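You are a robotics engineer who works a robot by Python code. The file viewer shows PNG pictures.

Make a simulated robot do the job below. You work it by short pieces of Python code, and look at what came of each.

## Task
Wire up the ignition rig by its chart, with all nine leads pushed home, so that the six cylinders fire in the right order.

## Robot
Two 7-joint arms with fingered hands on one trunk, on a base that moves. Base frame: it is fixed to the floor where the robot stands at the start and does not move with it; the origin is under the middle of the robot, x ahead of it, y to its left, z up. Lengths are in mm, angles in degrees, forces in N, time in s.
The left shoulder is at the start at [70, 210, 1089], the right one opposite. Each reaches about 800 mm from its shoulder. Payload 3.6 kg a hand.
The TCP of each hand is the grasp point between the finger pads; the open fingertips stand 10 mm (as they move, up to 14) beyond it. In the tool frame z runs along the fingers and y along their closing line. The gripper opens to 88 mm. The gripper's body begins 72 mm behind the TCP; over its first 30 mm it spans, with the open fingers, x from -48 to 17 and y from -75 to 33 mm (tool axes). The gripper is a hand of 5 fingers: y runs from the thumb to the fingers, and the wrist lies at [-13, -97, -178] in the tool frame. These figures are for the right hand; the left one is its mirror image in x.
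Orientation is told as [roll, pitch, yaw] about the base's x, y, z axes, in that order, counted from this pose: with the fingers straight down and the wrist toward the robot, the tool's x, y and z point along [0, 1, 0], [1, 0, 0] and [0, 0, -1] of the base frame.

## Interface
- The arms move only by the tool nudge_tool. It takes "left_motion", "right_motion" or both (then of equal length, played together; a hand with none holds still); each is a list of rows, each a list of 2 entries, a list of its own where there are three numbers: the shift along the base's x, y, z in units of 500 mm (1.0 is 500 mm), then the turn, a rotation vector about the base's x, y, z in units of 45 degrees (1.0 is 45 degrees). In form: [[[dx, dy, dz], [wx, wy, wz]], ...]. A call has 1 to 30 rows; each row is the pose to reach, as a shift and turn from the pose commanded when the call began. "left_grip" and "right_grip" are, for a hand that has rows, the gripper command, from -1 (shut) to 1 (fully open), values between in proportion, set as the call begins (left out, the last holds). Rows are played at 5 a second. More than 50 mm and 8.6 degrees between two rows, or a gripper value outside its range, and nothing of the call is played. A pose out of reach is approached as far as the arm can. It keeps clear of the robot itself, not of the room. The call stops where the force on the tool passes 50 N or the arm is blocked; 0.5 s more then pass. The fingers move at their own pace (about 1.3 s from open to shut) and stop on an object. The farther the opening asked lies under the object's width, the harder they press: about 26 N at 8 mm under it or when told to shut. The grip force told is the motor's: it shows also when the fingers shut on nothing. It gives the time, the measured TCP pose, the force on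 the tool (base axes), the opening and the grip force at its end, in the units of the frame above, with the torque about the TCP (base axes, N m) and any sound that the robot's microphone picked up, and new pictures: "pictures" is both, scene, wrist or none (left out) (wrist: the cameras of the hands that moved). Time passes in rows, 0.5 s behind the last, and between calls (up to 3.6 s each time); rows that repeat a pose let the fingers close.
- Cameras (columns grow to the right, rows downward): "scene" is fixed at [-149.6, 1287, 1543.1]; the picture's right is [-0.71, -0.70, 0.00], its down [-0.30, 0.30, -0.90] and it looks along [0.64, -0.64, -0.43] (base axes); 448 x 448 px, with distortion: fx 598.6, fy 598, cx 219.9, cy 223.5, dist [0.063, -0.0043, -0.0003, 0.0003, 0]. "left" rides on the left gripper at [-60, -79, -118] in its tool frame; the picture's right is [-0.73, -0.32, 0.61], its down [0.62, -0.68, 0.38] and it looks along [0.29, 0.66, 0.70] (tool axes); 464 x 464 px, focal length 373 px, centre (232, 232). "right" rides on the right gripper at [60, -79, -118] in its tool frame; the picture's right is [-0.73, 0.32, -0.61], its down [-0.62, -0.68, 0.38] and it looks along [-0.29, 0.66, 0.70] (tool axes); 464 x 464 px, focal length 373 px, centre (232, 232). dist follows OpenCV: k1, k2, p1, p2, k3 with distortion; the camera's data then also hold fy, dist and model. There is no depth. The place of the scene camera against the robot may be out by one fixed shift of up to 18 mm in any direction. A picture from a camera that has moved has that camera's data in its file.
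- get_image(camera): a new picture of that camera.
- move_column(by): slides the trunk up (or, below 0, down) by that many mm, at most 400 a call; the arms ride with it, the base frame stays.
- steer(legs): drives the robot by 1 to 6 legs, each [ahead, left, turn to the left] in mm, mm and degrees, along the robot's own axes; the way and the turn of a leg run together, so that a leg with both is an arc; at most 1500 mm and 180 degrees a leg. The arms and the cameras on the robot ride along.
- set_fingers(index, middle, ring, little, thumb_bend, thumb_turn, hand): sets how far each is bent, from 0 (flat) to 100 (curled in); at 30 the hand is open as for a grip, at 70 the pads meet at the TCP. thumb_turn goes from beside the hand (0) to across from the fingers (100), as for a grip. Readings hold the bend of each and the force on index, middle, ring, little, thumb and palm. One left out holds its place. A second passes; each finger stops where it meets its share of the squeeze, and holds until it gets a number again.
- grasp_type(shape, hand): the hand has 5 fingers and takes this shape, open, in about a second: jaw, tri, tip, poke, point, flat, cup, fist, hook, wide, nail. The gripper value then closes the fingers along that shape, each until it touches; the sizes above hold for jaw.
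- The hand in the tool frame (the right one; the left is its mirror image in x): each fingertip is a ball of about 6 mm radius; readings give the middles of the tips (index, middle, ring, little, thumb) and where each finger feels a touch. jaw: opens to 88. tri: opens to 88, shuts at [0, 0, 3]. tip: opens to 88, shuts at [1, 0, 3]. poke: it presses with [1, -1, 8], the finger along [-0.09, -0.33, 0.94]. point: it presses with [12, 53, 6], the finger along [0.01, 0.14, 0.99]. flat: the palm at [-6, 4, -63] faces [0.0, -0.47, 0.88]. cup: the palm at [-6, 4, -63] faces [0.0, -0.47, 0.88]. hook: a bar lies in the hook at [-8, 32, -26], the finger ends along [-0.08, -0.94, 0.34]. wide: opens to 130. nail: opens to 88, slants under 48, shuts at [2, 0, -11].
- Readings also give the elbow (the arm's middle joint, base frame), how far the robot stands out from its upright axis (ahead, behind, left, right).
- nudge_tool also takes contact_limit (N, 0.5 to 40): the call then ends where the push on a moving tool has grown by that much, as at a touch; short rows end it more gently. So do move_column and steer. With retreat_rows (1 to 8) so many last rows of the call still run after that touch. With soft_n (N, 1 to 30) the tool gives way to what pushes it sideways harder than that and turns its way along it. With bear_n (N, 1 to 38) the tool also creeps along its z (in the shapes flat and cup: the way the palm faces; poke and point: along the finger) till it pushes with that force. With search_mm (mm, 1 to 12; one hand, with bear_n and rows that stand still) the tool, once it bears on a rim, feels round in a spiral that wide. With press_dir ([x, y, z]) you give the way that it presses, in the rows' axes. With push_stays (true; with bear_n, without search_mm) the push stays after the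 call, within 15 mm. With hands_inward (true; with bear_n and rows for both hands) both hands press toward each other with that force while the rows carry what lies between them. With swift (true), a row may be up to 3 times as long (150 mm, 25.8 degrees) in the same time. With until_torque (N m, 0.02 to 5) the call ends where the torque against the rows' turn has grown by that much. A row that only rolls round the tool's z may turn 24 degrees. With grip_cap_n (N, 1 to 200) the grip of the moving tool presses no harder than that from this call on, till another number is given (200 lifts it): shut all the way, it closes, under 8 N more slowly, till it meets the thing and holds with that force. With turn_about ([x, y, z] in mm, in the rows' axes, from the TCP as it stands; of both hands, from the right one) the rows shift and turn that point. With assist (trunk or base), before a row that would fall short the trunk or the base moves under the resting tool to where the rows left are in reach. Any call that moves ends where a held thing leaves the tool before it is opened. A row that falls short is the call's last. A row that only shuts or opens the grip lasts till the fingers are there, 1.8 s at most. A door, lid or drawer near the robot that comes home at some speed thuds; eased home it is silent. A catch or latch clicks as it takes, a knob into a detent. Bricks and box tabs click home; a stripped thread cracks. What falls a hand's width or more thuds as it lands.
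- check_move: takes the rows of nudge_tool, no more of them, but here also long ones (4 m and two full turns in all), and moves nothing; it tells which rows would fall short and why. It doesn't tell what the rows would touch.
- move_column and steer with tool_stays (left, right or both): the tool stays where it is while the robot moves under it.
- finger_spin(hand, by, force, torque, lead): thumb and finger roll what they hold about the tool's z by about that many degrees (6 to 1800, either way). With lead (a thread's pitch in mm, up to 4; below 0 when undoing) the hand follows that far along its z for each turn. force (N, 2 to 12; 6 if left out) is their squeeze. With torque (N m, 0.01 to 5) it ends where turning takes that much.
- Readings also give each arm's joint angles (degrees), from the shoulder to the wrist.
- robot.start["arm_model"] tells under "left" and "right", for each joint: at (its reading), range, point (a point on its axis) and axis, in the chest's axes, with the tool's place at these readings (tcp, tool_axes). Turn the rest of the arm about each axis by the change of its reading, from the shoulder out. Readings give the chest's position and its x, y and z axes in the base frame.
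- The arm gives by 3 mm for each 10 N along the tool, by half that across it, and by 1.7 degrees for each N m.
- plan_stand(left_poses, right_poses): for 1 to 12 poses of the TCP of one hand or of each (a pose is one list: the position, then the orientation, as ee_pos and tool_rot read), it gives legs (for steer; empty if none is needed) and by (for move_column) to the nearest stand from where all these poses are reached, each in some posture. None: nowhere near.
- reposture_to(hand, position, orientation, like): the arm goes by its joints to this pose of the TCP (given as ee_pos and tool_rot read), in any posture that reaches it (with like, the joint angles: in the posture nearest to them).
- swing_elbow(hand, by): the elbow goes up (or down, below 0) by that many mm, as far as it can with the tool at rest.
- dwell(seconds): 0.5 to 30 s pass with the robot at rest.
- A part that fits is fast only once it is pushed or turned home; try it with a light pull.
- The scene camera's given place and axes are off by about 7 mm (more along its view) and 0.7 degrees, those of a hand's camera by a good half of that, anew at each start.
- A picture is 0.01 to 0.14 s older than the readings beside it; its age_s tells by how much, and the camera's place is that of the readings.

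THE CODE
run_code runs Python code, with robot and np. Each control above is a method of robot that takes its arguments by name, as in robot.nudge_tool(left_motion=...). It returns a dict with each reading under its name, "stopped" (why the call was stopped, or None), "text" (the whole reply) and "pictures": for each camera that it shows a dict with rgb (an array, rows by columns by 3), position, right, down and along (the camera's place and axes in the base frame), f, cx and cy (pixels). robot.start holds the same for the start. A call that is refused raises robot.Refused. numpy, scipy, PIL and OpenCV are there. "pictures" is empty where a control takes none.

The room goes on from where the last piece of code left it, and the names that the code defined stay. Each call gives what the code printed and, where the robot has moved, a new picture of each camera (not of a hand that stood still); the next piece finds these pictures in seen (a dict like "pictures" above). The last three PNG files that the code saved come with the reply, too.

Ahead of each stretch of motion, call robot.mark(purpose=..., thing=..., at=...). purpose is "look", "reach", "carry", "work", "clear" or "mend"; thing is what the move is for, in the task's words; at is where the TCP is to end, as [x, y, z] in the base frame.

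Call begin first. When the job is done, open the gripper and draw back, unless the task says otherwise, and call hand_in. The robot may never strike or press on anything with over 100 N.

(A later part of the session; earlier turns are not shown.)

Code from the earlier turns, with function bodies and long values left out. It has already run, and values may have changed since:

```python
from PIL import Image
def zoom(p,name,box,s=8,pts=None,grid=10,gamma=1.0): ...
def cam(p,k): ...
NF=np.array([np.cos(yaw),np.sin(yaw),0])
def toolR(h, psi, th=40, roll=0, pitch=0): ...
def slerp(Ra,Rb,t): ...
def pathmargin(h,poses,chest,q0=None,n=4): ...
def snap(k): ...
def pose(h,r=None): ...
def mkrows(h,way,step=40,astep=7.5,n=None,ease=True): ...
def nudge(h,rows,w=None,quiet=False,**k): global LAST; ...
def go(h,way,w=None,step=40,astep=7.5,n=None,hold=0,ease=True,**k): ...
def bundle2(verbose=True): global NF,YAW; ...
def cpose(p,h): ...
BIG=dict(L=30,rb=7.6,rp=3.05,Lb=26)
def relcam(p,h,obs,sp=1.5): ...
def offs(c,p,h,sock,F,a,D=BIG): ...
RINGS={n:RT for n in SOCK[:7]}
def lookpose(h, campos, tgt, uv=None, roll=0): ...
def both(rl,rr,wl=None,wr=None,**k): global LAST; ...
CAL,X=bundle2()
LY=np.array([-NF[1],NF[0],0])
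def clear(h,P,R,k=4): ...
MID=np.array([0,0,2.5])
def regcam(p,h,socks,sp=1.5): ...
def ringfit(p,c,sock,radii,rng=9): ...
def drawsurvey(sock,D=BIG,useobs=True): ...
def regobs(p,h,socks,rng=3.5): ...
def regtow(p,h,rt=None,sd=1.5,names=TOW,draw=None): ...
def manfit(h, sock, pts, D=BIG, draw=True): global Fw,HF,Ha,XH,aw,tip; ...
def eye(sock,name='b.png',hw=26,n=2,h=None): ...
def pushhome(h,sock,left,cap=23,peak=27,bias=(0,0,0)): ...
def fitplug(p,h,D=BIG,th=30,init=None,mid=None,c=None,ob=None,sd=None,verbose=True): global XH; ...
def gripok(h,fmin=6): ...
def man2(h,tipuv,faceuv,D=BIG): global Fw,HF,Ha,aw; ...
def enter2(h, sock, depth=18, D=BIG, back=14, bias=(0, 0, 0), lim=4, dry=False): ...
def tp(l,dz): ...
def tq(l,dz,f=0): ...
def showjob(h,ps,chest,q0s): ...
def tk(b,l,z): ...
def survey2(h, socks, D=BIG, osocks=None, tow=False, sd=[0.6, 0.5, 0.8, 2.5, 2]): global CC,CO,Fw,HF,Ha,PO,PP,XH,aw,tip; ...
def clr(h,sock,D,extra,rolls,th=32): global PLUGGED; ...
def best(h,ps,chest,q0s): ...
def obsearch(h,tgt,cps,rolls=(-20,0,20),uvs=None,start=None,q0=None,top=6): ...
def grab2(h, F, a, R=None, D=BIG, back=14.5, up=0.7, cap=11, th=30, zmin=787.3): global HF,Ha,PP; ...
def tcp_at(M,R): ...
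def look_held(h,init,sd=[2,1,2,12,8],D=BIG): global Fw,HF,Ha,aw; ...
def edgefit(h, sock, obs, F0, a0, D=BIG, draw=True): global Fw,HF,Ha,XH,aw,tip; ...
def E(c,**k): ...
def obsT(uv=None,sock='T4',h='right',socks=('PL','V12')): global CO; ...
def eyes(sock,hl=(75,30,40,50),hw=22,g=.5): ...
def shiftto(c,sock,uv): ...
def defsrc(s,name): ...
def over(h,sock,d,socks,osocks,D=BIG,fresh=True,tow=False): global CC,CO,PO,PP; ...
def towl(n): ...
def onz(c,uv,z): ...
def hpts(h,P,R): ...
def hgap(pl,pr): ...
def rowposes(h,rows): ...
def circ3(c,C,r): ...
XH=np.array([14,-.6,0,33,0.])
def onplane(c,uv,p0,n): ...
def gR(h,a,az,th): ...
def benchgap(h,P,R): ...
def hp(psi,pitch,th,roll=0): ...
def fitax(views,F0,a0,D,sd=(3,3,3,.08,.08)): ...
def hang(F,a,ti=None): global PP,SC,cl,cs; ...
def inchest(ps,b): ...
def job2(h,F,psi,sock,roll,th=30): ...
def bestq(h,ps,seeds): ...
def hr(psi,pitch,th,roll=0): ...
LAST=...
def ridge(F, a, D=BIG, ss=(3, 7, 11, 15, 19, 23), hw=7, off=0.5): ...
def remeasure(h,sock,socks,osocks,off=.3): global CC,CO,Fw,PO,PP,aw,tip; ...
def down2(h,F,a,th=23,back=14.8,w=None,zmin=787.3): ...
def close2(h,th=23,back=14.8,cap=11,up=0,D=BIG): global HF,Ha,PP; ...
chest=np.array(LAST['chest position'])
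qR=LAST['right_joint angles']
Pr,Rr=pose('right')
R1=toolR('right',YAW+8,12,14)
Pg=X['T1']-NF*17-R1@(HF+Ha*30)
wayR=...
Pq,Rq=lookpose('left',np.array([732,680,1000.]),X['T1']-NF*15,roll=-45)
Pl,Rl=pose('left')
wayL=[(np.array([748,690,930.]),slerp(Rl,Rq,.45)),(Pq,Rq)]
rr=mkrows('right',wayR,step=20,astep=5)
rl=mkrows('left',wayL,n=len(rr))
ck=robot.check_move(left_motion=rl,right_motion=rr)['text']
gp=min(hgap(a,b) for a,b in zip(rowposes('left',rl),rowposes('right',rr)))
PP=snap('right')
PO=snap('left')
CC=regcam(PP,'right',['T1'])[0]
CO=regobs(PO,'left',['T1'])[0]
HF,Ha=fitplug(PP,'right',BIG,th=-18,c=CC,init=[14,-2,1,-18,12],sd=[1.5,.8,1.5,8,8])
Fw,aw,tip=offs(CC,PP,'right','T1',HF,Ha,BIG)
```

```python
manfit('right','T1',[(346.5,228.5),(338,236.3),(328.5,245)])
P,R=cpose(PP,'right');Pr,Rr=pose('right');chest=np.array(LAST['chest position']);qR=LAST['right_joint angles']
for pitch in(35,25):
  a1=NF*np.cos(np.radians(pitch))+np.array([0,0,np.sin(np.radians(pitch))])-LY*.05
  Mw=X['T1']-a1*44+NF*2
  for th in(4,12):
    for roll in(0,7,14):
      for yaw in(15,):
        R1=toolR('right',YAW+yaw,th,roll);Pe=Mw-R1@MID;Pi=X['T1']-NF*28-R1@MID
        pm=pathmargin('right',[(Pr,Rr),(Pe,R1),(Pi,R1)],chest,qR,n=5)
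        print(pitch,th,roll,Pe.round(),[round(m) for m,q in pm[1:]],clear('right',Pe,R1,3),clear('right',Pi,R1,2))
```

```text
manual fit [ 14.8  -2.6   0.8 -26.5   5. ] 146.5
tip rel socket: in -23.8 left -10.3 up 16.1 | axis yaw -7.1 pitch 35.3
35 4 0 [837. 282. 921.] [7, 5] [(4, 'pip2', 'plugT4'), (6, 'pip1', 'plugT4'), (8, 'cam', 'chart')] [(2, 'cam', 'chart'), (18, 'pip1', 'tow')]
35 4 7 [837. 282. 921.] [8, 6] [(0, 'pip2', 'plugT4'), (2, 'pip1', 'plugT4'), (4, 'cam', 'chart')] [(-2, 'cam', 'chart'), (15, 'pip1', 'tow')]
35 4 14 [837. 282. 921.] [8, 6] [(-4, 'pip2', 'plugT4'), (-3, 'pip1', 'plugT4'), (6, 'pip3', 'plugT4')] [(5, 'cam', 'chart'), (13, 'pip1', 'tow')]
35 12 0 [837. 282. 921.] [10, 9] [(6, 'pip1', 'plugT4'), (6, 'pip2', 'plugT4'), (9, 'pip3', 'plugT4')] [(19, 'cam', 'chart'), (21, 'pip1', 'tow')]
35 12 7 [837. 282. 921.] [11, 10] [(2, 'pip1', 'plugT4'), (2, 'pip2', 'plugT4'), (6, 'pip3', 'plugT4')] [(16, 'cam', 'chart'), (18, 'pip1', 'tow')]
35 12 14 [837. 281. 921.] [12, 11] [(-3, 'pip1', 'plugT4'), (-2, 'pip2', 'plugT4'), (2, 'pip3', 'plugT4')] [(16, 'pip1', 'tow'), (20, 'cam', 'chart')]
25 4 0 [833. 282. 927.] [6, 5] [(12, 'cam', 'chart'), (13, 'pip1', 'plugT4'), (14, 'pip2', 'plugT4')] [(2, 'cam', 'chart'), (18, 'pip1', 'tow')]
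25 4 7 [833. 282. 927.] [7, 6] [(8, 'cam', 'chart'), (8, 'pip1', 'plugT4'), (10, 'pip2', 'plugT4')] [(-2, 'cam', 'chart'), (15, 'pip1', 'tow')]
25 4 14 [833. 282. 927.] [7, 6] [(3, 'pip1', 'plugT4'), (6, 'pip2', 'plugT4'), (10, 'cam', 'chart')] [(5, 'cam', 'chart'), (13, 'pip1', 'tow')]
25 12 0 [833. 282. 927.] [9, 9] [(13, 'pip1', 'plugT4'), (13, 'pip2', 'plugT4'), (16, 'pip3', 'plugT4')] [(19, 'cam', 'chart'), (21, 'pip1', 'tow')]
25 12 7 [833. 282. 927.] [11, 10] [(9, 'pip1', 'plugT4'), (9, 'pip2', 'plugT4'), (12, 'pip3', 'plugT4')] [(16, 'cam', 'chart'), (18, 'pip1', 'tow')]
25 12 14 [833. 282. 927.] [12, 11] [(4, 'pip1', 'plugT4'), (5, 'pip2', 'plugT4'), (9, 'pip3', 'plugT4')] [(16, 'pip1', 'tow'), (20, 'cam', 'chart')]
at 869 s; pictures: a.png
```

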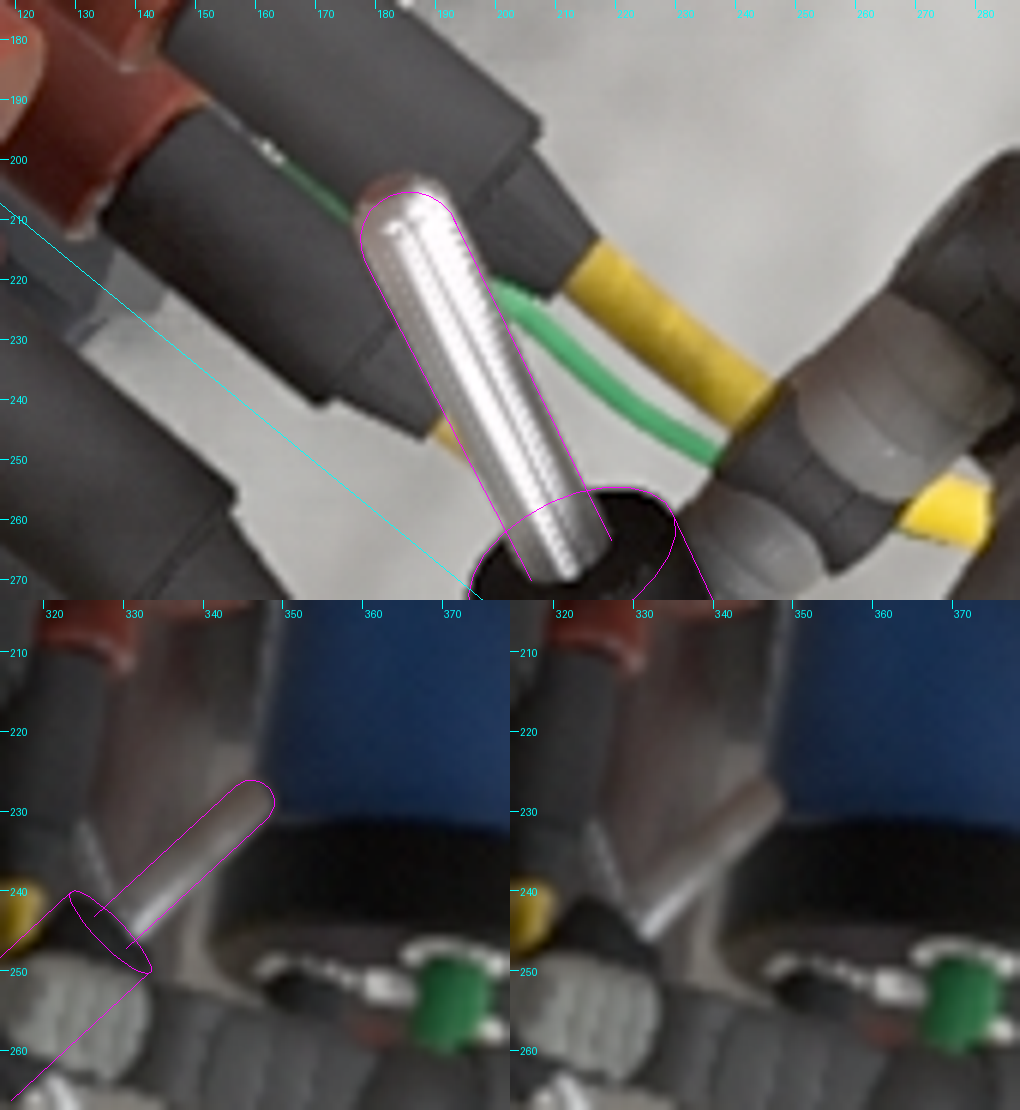

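```python
def retip(h,sock,R1,gap,bias=(0,0,0),D=BIG):
    # pose (as commanded) that puts the centre of the tip's ball before the mouth, with the plug rigid in the hand
    P,R=cpose(PP,h);c0=cam(PP,h);T=CC.R@c0.R.T;Pw=CC.pos+T@(P-c0.pos);Pm,Rm=pose(h)
    dR=R1@Rm.T;ball=tip-aw*D['rp'];goal=X[sock]-NF*(gap+D['rp'])+np.array(bias)
    a1=dR@aw;print('pin then: yaw %.1f pitch %.1f'%(np.degrees(np.arcsin(a1@LY)),np.degrees(np.arcsin(a1[2]))))
    return Pm+(goal-dR@(ball-Pw)-Pw),R1
R1=toolR('right',YAW+9,12,2);Pn,Rn=retip('right','T1',R1,5,bias=(0,0,1));print(Pn,clear('right',Pn,Rn))
Pr,Rr=pose('right')
robot.mark(purpose='carry',thing='yellow lead plug to distributor tower 1',at=Pn.round().tolist())
go('right',[(Pr*.4+Pn*.6+[0,0,4],slerp(Rr,Rn,.8)),(Pn,Rn)],n=5,ease=False)
def look1(init=None):
    global PP,PO,CC,CO,HF,Ha,Fw,aw,tip
    PP=snap('right');PO=snap('left');CC=regcam(PP,'right',['T1'])[0];CO=regobs(PO,'left',['T1'])[0]
    HF,Ha=fitplug(PP,'right',BIG,th=XH[3],c=CC,init=XH,sd=[1,.8,1.2,7,6]);Fw,aw,tip=offs(CC,PP,'right','T1',HF,Ha,BIG)
    drawsurvey('T1');eye('T1','c.png',hw=32)
look1()
```

```text
pin then: yaw 0.9 pitch 38.2
[828.14625796 277.33217189 921.81026896] [(6, 'pip1', 'plugT4'), (6, 'pip2', 'plugT4'), (10, 'pip3', 'plugT4'), (19, 'th2', 'plugT6')]
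stop: None | t 870.6 pos [828.3, 278.7, 921.8] rot [12.5, 2.0, -83.4] F [-0.7, 0.2, 0.0] T [0.02, 0.04, 0.01] w 12.2 gf 5.1
  J [102.0, 43.2, -125.4, 66.8, -109.7, 69.8, -60.8] tips [0.5, 10.7, 3.3] [0.5, -12.9, 2.4] ff [4.9, 0.0, 0.0, 0.0, 5.3, 0.1]
  > right_touch: [[0.8, 7.0, 3.1], -, -, -, [-0.8, -7.9, 2.5]]
  > right joints allow a turn about the tool's z of: [30.0, -70.0]
right T1 [-3.  -1.2] 0.38; 
left joint shift [1.2 1. ] {'T1': np.float64(0.31)}
plug fit [behind,dy,dn,tilt,yaw] [ 13.8  -1.4   1.7 -16.7   2.6] score [117.7]
tip rel socket: in -1.1 left 2.3 up -2.7 | axis yaw 4.4 pitch 29.1
at 871 s; pictures: scene, right, a.png, c.png
```

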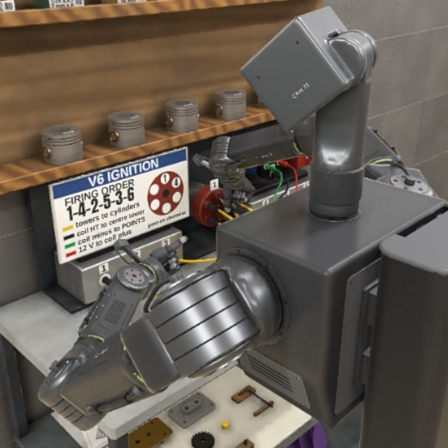

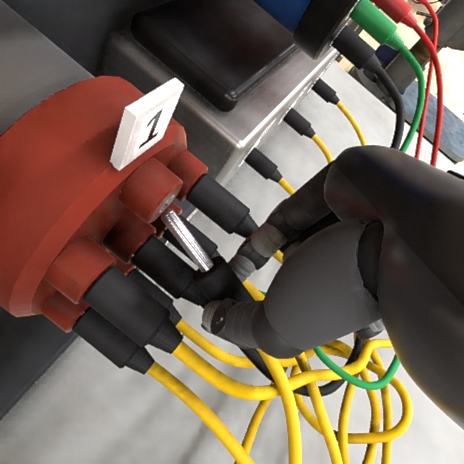

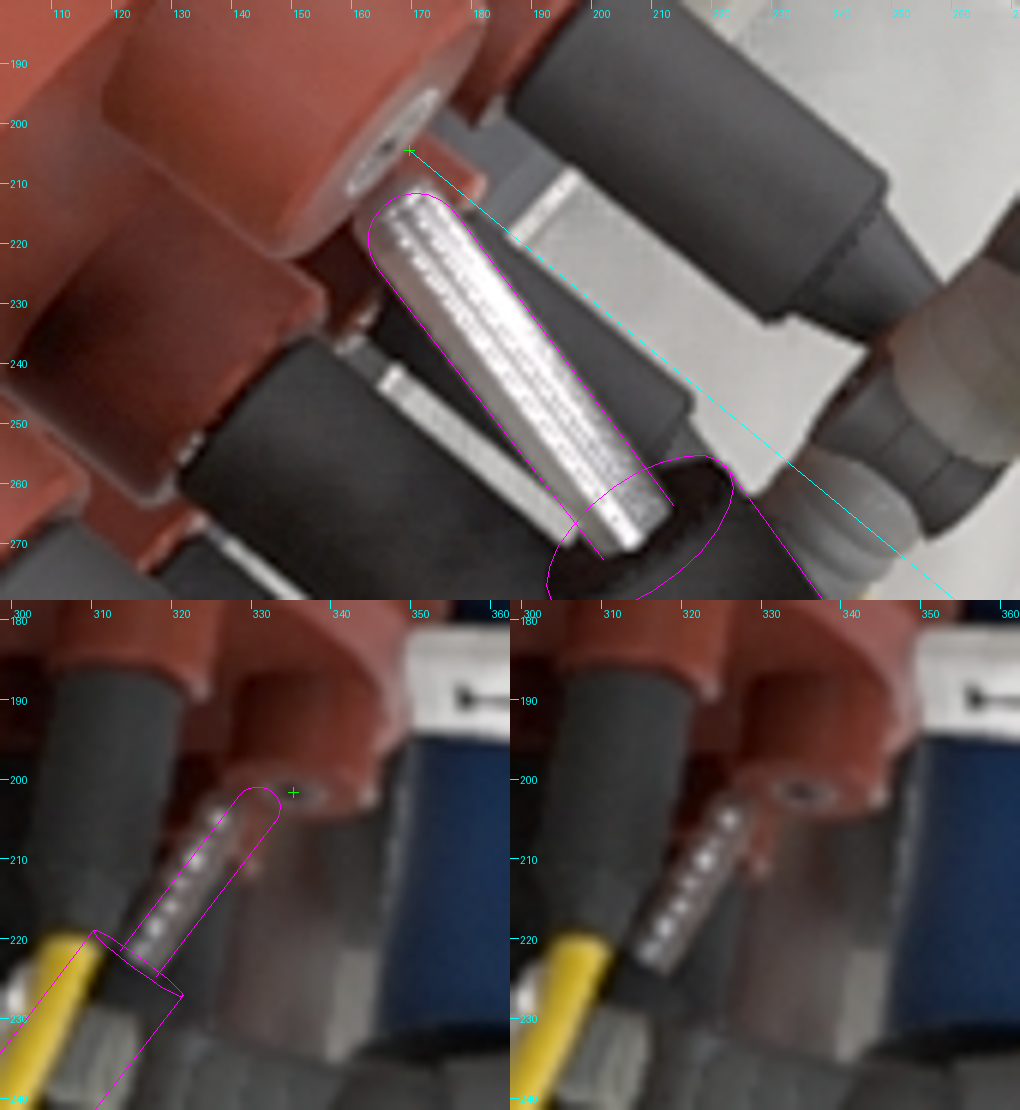

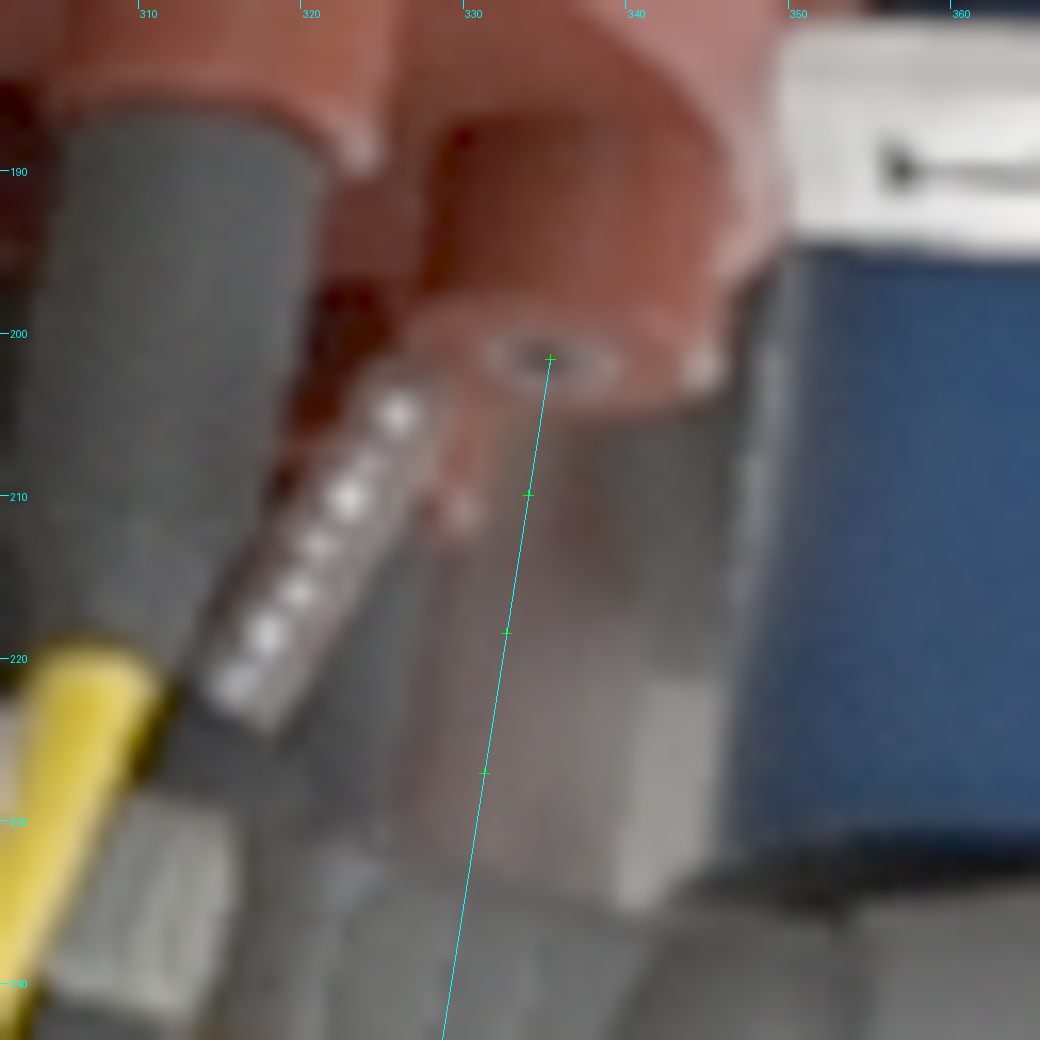

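```python
def regT(p,h='right',n='T1'):
    c=cam(p,h);q0=c.proj(X[n]);q,s=ringfit(p,c,n,RINGS[n]);print('ring',(q-q0).round(1),round(s,2))
    c=relcam(p,h,{n:q},1.5);d=q-c.proj(X[n]);c.cx+=d[0];c.cy+=d[1];return c
CC=regT(PP);print(CC.pos-cam(PP,'right').pos)
c2=regtow(PP,'right',rt=10.45,sd=2);print(c2.proj(X['T1']),CC.proj(X['T1']))
manfit('right','T1',[(326.4,205),(321.3,214.3),(316.1,223.4)])
```

```text
ring [-3.  -1.2] 0.38
cam shift [-1.1 -0.3  0.1] [-0.    0.01 -0.01] res 0.1
[-1.11189957 -0.32580289  0.0722273 ]
right tower fit: cam shift [-1.31 -0.64 -0.29 10.45] score/pt 1.16
[166.18999644 203.05720538] [166.67700824 203.3632715 ]
manual fit [14.7 -3.2  0.  -7.8 10.8] 123.3
tip rel socket: in 0.7 left -2.1 up -7.4 | axis yaw -2.9 pitch 19.5
at 871 s; pictures: a.png
```

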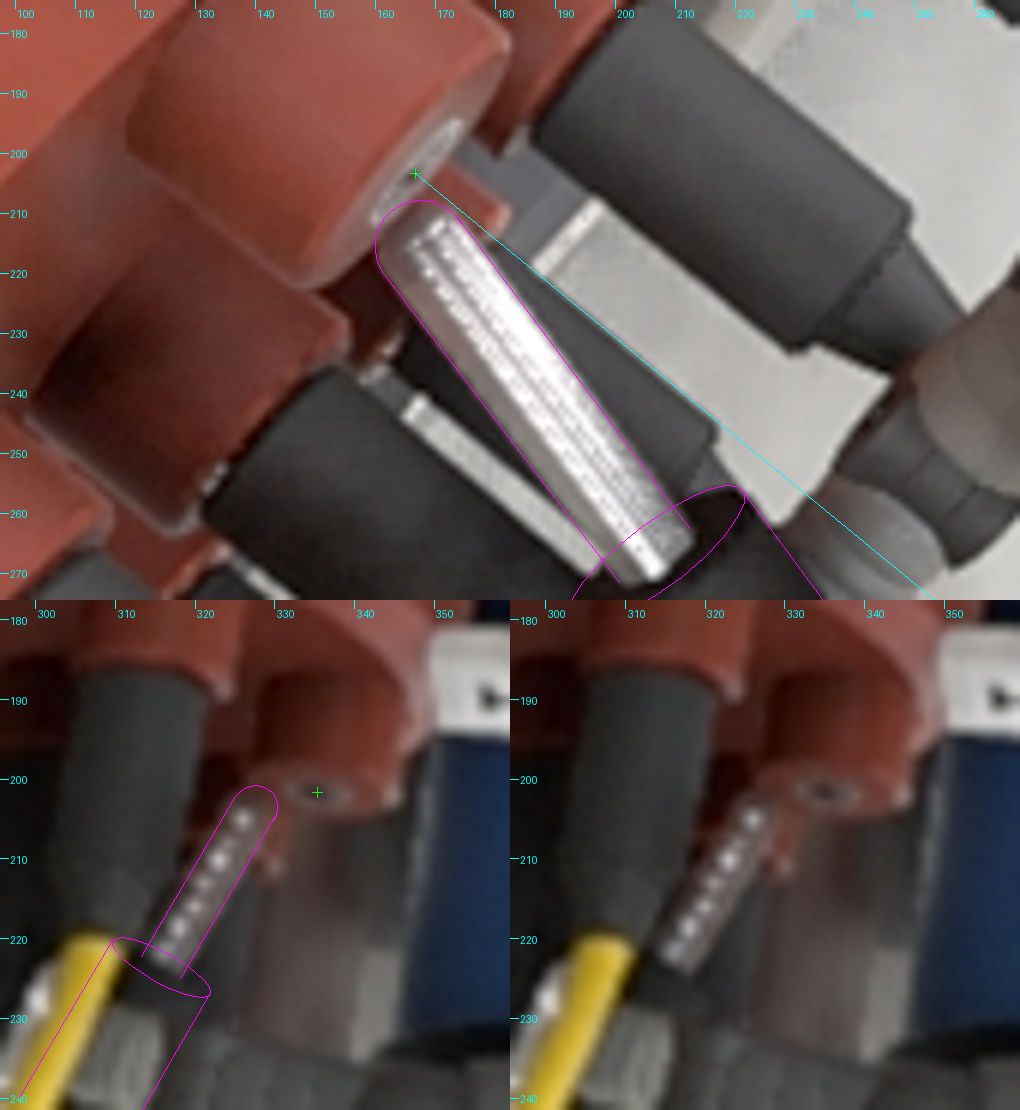

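```python
def look2(off=-.5,auto=True):
    global PP,PO,CC,CO,HF,Ha,Fw,aw,tip
    PP=snap('right');PO=snap('left');CC=regtow(PP,'right',rt=10.45,sd=2);CO=regobs(PO,'left',['T1'])[0]
    Fw,aw,tip=offs(CC,PP,'right','T1',HF,Ha,BIG)
    pts=ridge(Fw,aw,off=off,hw=8)
    if pts is not None: manfit('right','T1',pts)
    else: drawsurvey('T1')
    b=tip-aw*3.05-X['T1'];print('ball: in %.1f left %.1f up %.1f'%(b@NF,b@LY,b[2]))
    eye('T1','c.png',hw=28);return pts is not None
robot.mark(purpose='work',thing='yellow lead plug into distributor tower 1',at=(X['T1']-NF*28).round().tolist())
nudge('right',[[(-NF*2.2/500).tolist(),[0,0,0]],[((-NF*2.2+LY*1.3+np.array([0,0,5.]))/500).tolist(),[0,0,0]]])
look2()
```

```text
stop: None | t 872.3 pos [826.5, 279.7, 928.8] rot [12.5, 2.0, -83.4] F [-0.8, 0.6, -0.1] T [0.02, 0.03, -0.07] w 13.0 gf 4.8
  J [103.0, 43.6, -125.3, 68.1, -109.8, 70.7, -60.5] tips [0.5, 10.7, 2.8] [0.3, -13.1, 1.9] ff [4.1, 0.0, 0.0, 0.0, 4.6, 0.0]
  > right_touch: [[2.9, 7.1, 2.4], -, -, -, [-0.1, -7.8, 2.0]]
  > right joints allow a turn about the tool's z of: [30.0, -70.0]
right tower fit: cam shift [ 1.11 -0.45  0.12 10.45] score/pt 1.13
left joint shift [1.1  1.35] {'T1': np.float64(0.34)}
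tip rel socket: in -1.3 left 0.2 up -1.9 | axis yaw -2.9 pitch 19.5
ridge [[3.0, -1.9, 20.3], [7.0, -2.2, 27.3], [11.0, -2.2, 33.4], [15.0, -2.3, 30.5], [19.0, -2.7, 23.3], [23.0, -2.7, 14.6]]
manual fit [14.6 -2.   0.9 -5.5  7.9] 129.2
tip rel socket: in -0.4 left 1.6 up -4.2 | axis yaw 0.2 pitch 17.5
ball: in -3.3 left 1.5 up -5.2
at 872 s; pictures: scene, right, a.png, c.png
```

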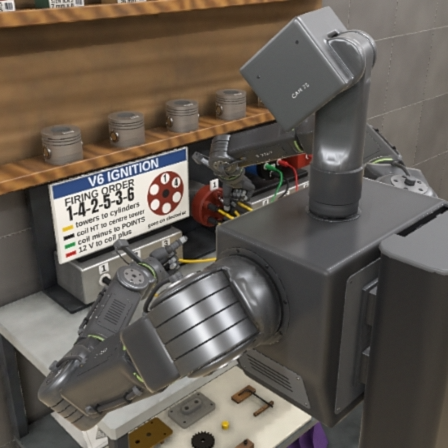

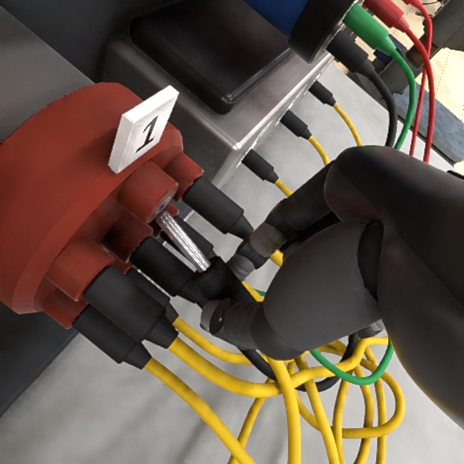

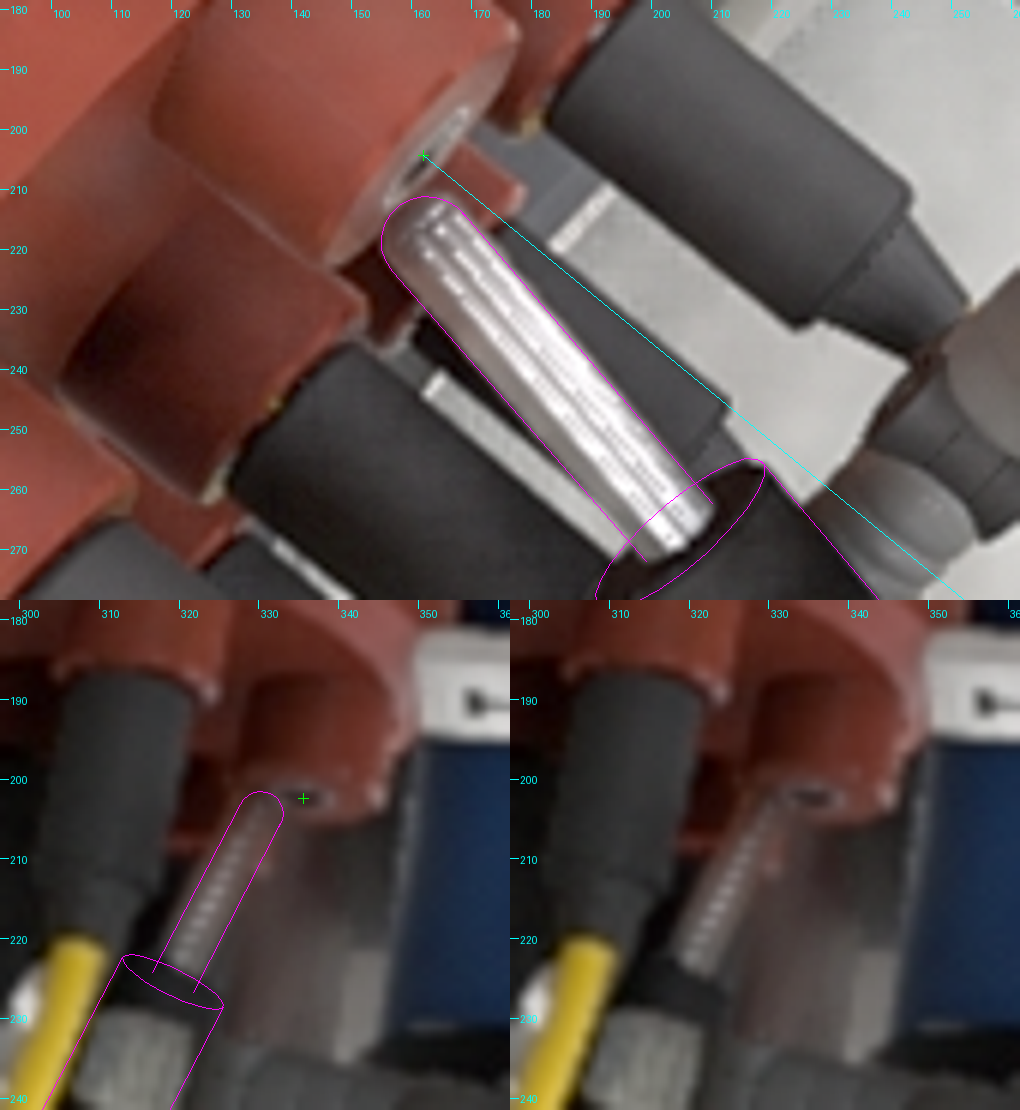

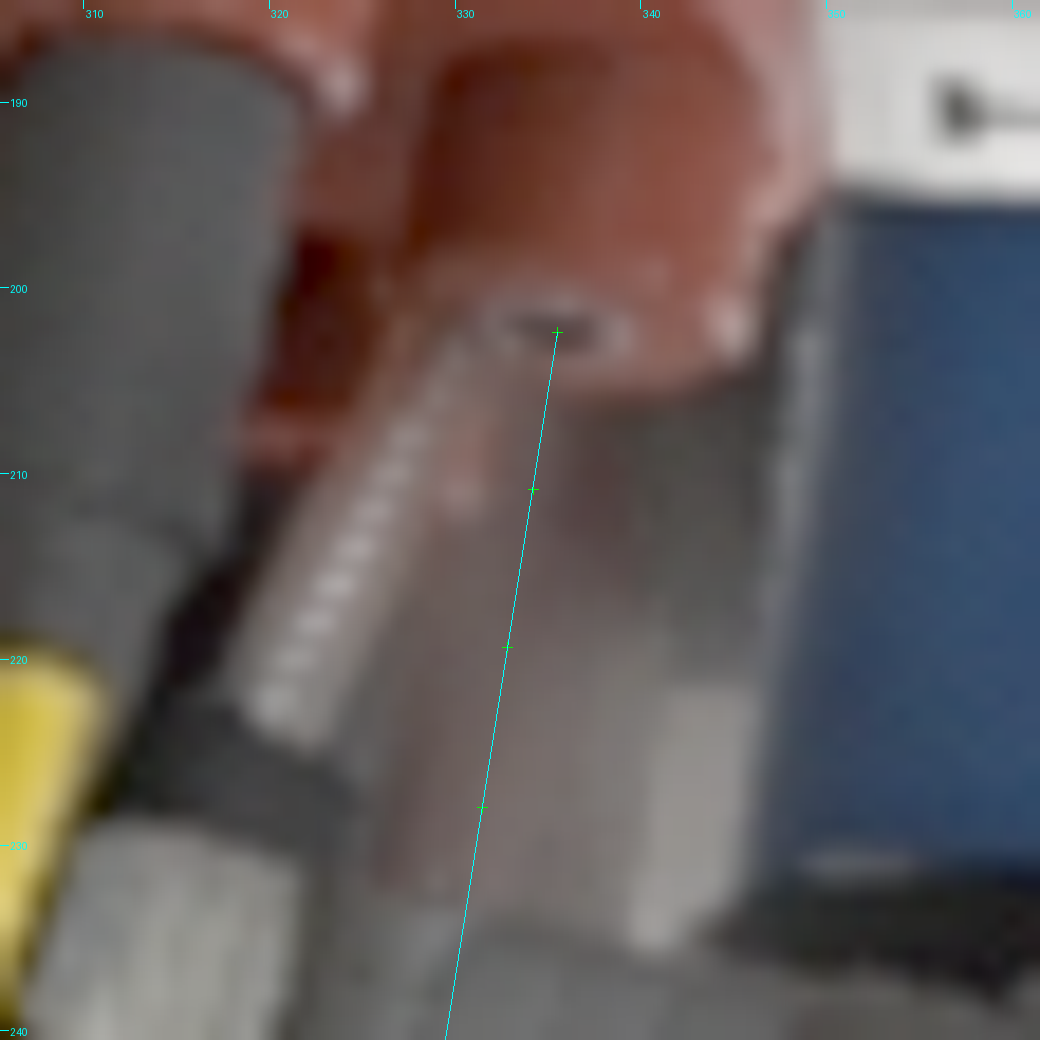

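```python
done=False
for it in range(3):
    if not look2(): break
    b=tip-aw*3.05-X['T1'];e=np.hypot(b@LY,b[2])
    if e<1.3 and it>0:
        enter2('right','T1',19,BIG,back=14.6,lim=4.5);done=True;break
    if e>8 or it==2: break
    lat=-(b-NF*(b@NF));ax=NF*(-4.6-b@NF)
    rows=[[(ax/500).tolist(),[0,0,0]]] if ax@NF<-.8 else []
    nudge('right',rows+[[((ax+lat*.9)/500).tolist(),[0,0,0]]],quiet=True)
if done: over('right','T1',19,['T1'],['T1'],tow=True)
```

```text
right tower fit: cam shift [ 1.16 -0.41  0.17 10.46] score/pt 1.12
left joint shift [1.   1.25] {'T1': np.float64(0.34)}
tip rel socket: in -0.5 left 1.6 up -4.1 | axis yaw 0.2 pitch 17.5
ridge [[3.0, -0.4, 26.9], [7.0, -0.5, 41.8], [11.0, -0.5, 33.3], [15.0, -0.6, 22.1], [19.0, -0.7, 10.9], [23.0, -0.7, 7.7]]
manual fit [15.1 -2.7  0.5 -4.4 10.1] 129.7
tip rel socket: in 0.0 left 0.6 up -4.6 | axis yaw -1.9 pitch 16.2
ball: in -2.9 left 0.7 up -5.4
right tower fit: cam shift [ 0.28 -0.43  1.49 10.46] score/pt 1.16
left joint shift [0.9  1.05] {'T1': np.float64(0.31)}
tip rel socket: in -2.0 left -0.0 up -0.9 | axis yaw -2.0 pitch 16.1
ridge [[3.0, 0.4, 24.3], [7.0, 0.3, 35.2], [11.0, 0.6, 21.8], [15.0, 0.7, 35.0], [19.0, 0.7, 22.8], [23.0, 1.9, 10.0]]
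manual fit [14.5 -2.   1.4 -9.   9.6] 152.2
tip rel socket: in -3.2 left -0.5 up 1.5 | axis yaw -1.9 pitch 20.7
ball: in -6.1 left -0.4 up 0.4
stop: stopped in row 9 (right hand): the force on the tool changed by as much as was asked; the commanded pose now lies on the row's line, as far along as the tool got | t 881.7 pos [840.0, 278.1, 945.9] rot [12.1, 2.2, -83.5] F [1.0, 0.2, -1.2] T [-0.01, -0.01, 0.04] w 11.6 gf 7.8
  J [103.9, 41.3, -125.6, 63.1, -106.7, 70.9, -64.4] tips [0.1, 9.0, 2.6] [1.4, -13.4, 1.7] ff [6.9, 0.1, 0.0, 0.0, 7.3, 0.0]
  > right_touch: [[0.7, 6.9, 3.1], -, -, -, [-0.3, -8.6, 3.1]]
  > right joints allow a turn about the tool's z of: [30.0, -70.0]
  > stopped in row 9 (right hand): the force on the tool changed by as much as was asked; the commanded pose now lies on the row's line, as far along as the tool got
right tower fit: cam shift [-1.35 -0.78  0.96 10.47] score/pt 1.35
left joint shift [4.2  5.25] {'T1': np.float64(0.24)}
at 882 s; pictures: scene, right, a.png, b.png, c.png
```

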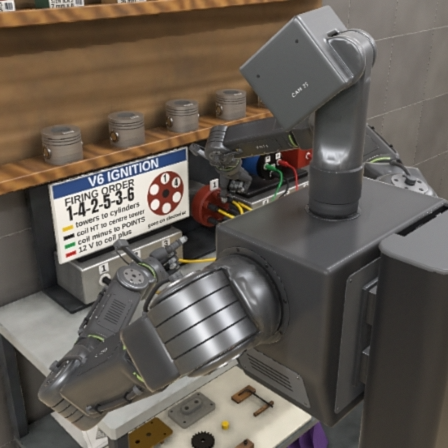

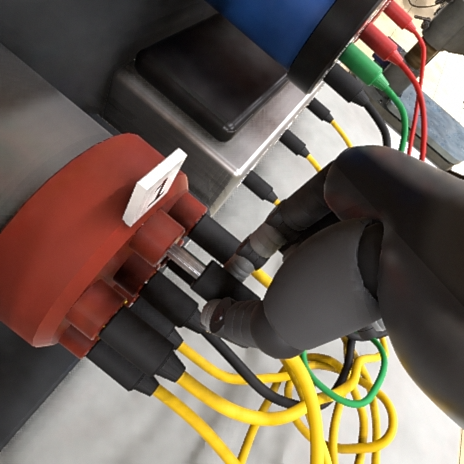

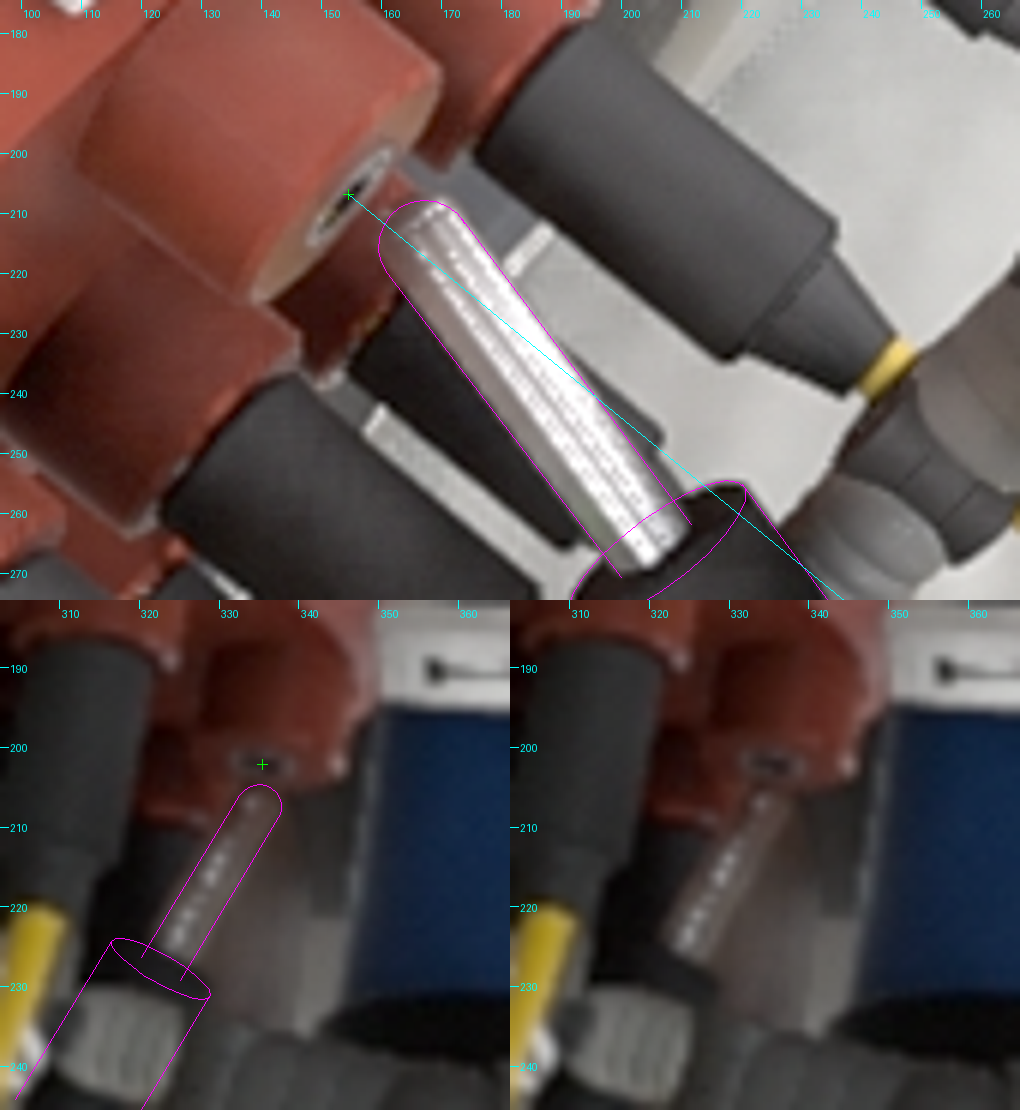

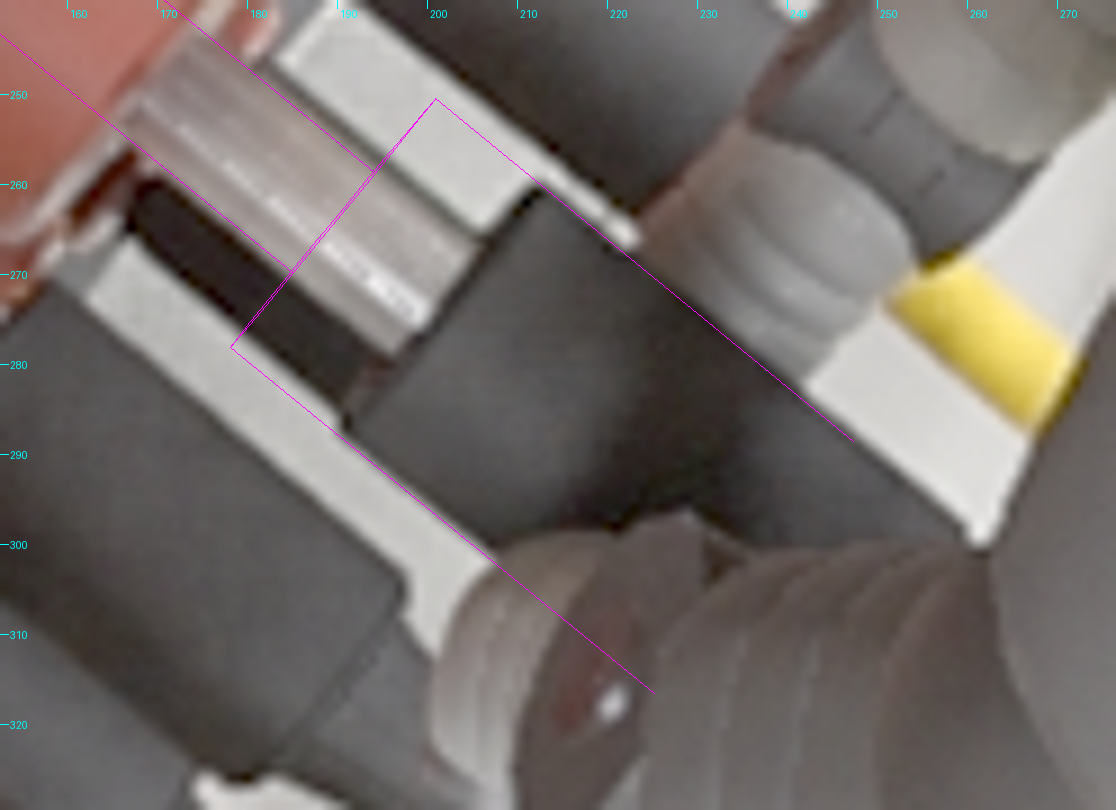

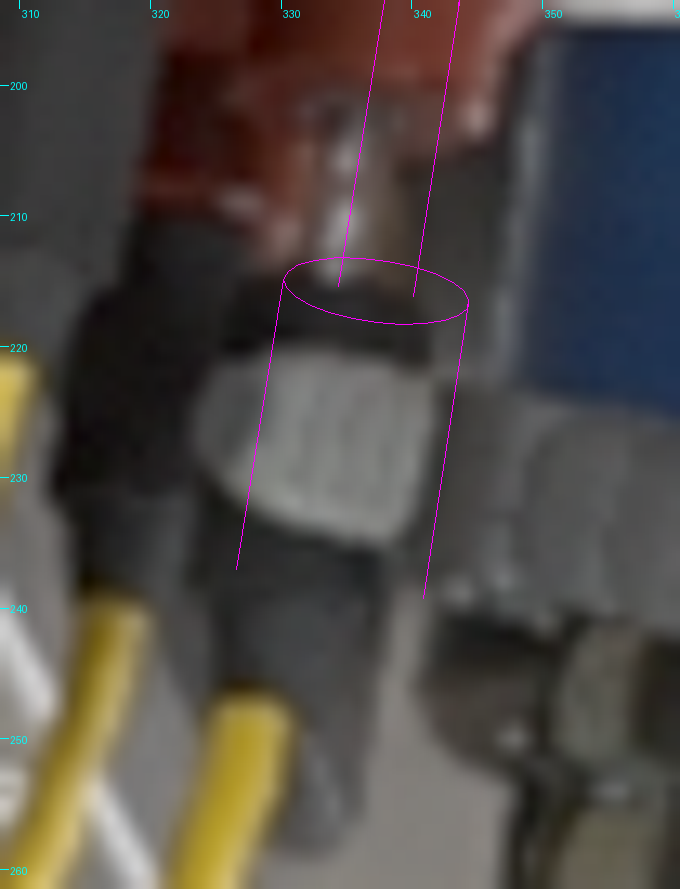

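```python
Pr,Rr=pose('right');Mw=Pr+Rr@MID;chest=np.array(LAST['chest position'])
for th,roll,yaw in((30,4,0),(32,8,-1),(32,4,2)):
    Rn=toolR('right',YAW+yaw,th,roll);Pn=Mw+NF*1.5-Rn@MID
    print(th,roll,yaw,[round(m) for m,q in pathmargin('right',[(Pr,Rr),(Pn,Rn),(Pn+NF*22,Rn)],chest,LAST['right_joint angles'],n=5)],clear('right',Pn,Rn,2),clear('right',Pn+NF*20,Rn,4))
```

```text
30 4 0 [7, 10, 12] [(23, 'pip3', 'plugT4'), (24, 'pip2', 'plugT4')] [(19, 'pip1', 'tow'), (20, 'pip2', 'plugT4'), (22, 'cam', 'chart'), (23, 'pip3', 'plugT4')]
32 8 -1 [7, 11, 13] [(20, 'pip3', 'plugT4'), (21, 'pip2', 'plugT4')] [(17, 'pip2', 'plugT4'), (19, 'pip1', 'tow'), (20, 'pip3', 'plugT4'), (21, 'pip4', 'plugT4')]
32 4 2 [7, 11, 13] [(21, 'pip3', 'plugT4'), (23, 'pip2', 'plugT4')] [(19, 'pip1', 'tow'), (19, 'pip2', 'plugT4'), (21, 'pip3', 'plugT4'), (22, 'pip4', 'plugT4')]
at 882 s; pictures: none, as the robot has not moved
```

```python
robot.mark(purpose='work',thing='push the yellow plug home in distributor tower 1',at=(X['T1']-NF*14).round().tolist())
Rn=toolR('right',YAW+1,30,5);Pn=Mw+NF*1.5-Rn@MID+[0,0,-.5]
go('right',[(Pn,Rn)],n=6,ease=False)
over('right','T1',14,['T1'],['T1'],tow=True)
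```

```text
stop: None | t 883.6 pos [840.4, 278.8, 945.9] rot [30.1, 5.0, -91.1] F [-2.0, 0.6, -1.3] T [0.03, 0.03, 0.02] w 12.3 gf 6.1
  J [104.9, 48.4, -125.9, 76.8, -119.7, 65.6, -36.6] tips [0.1, 9.0, 2.6] [-0.8, -12.7, 2.4] ff [7.5, 0.0, 0.0, 0.0, 8.0, 0.0]
  > right_touch: [[0.4, 7.0, 3.2], -, -, -, [-1.3, -7.6, 2.5]]
  > right joints allow a turn about the tool's z of: [60.0, -60.0]
right tower fit: cam shift [-0.25 -0.5   2.12 10.45] score/pt 1.04
left joint shift [-2.85  2.9 ] {'T1': np.float64(0.21)}
at 884 s; pictures: scene, right, b.png, c.png
```

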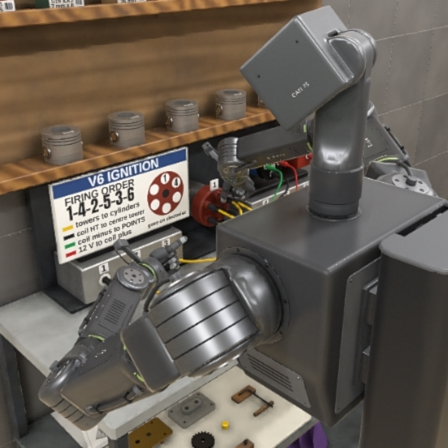

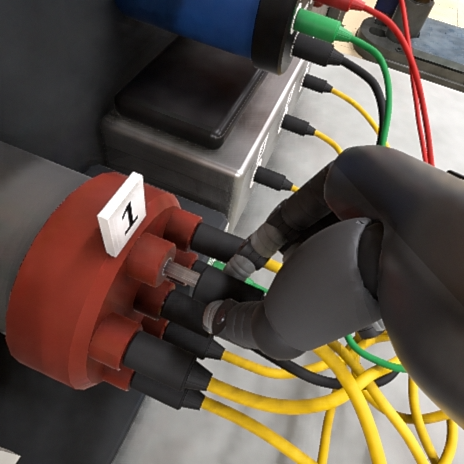

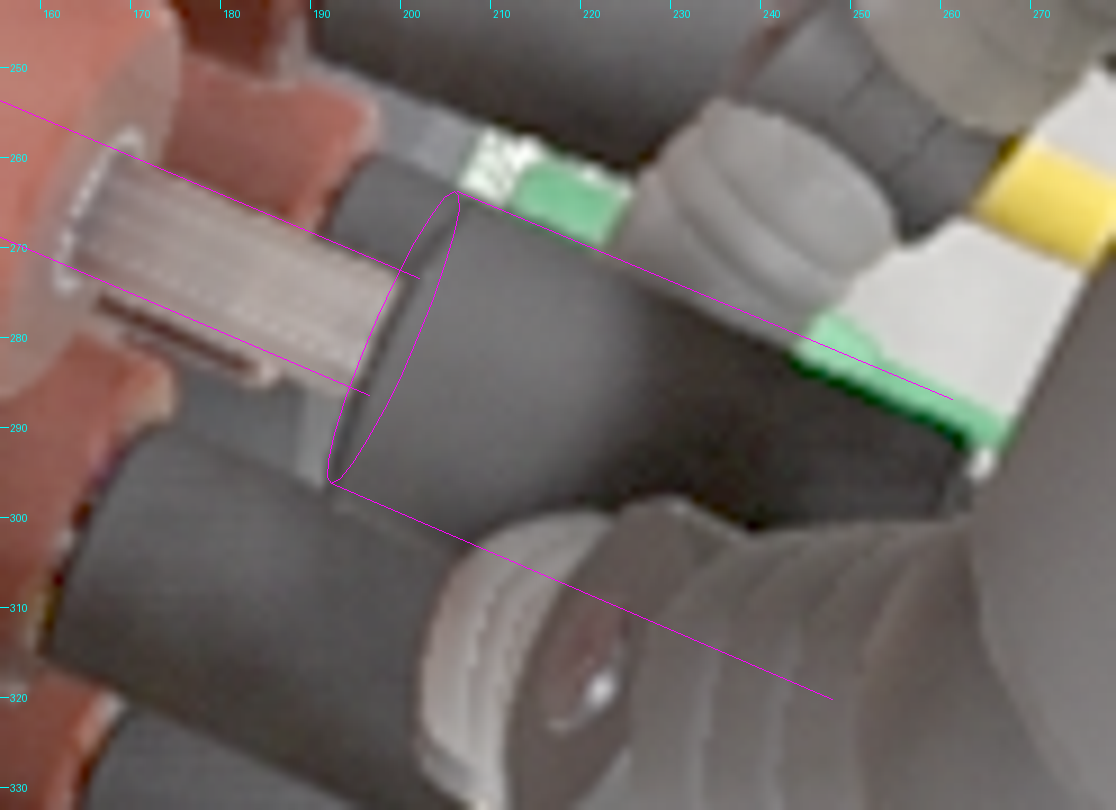

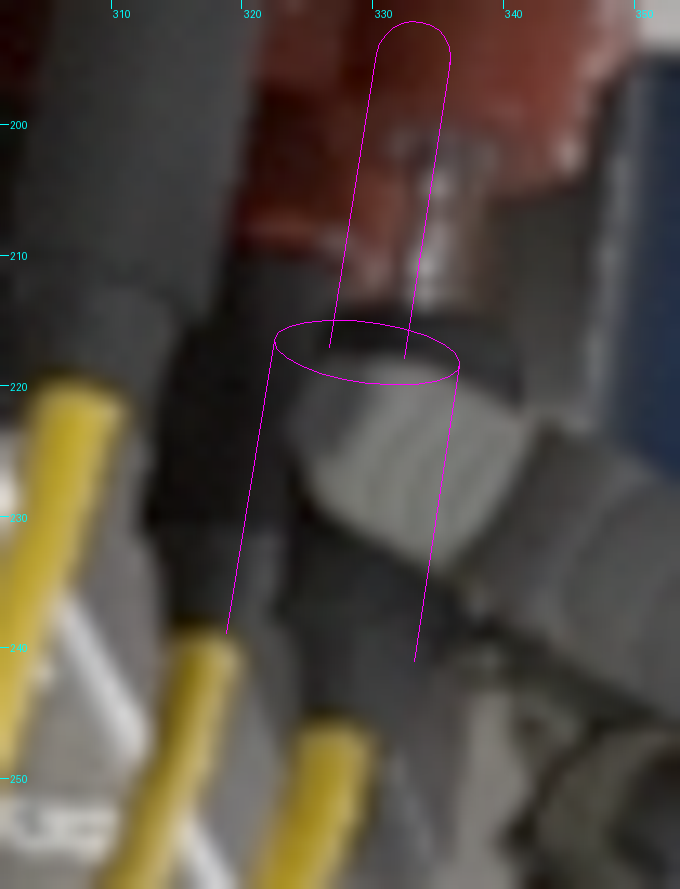

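```python
print(pushhome('right','T1',16,cap=23,bias=LY*1.5))
```

```text
stop: None | t 885.8 pos [859.5, 277.1, 946.8] rot [30.0, 4.6, -91.3] F [-18.1, 0.4, -2.2] T [0.03, 0.08, -0.06] w 9.6 gf 22.5
  J [102.1, 43.8, -124.5, 68.1, -117.2, 64.0, -40.1] tips [0.1, 9.0, 2.6] [-2.3, -11.3, 2.0] ff [21.9, 0.0, 0.0, 0.1, 21.4, 0.0]
  > right_touch: [[0.3, 7.5, 2.4], -, -, -, [-2.2, -7.5, 1.7]]
  > right joints allow a turn about the tool's z of: [40.0, -160.0]
  > heard: snap
True
at 886 s; pictures: scene, right, a.png
```

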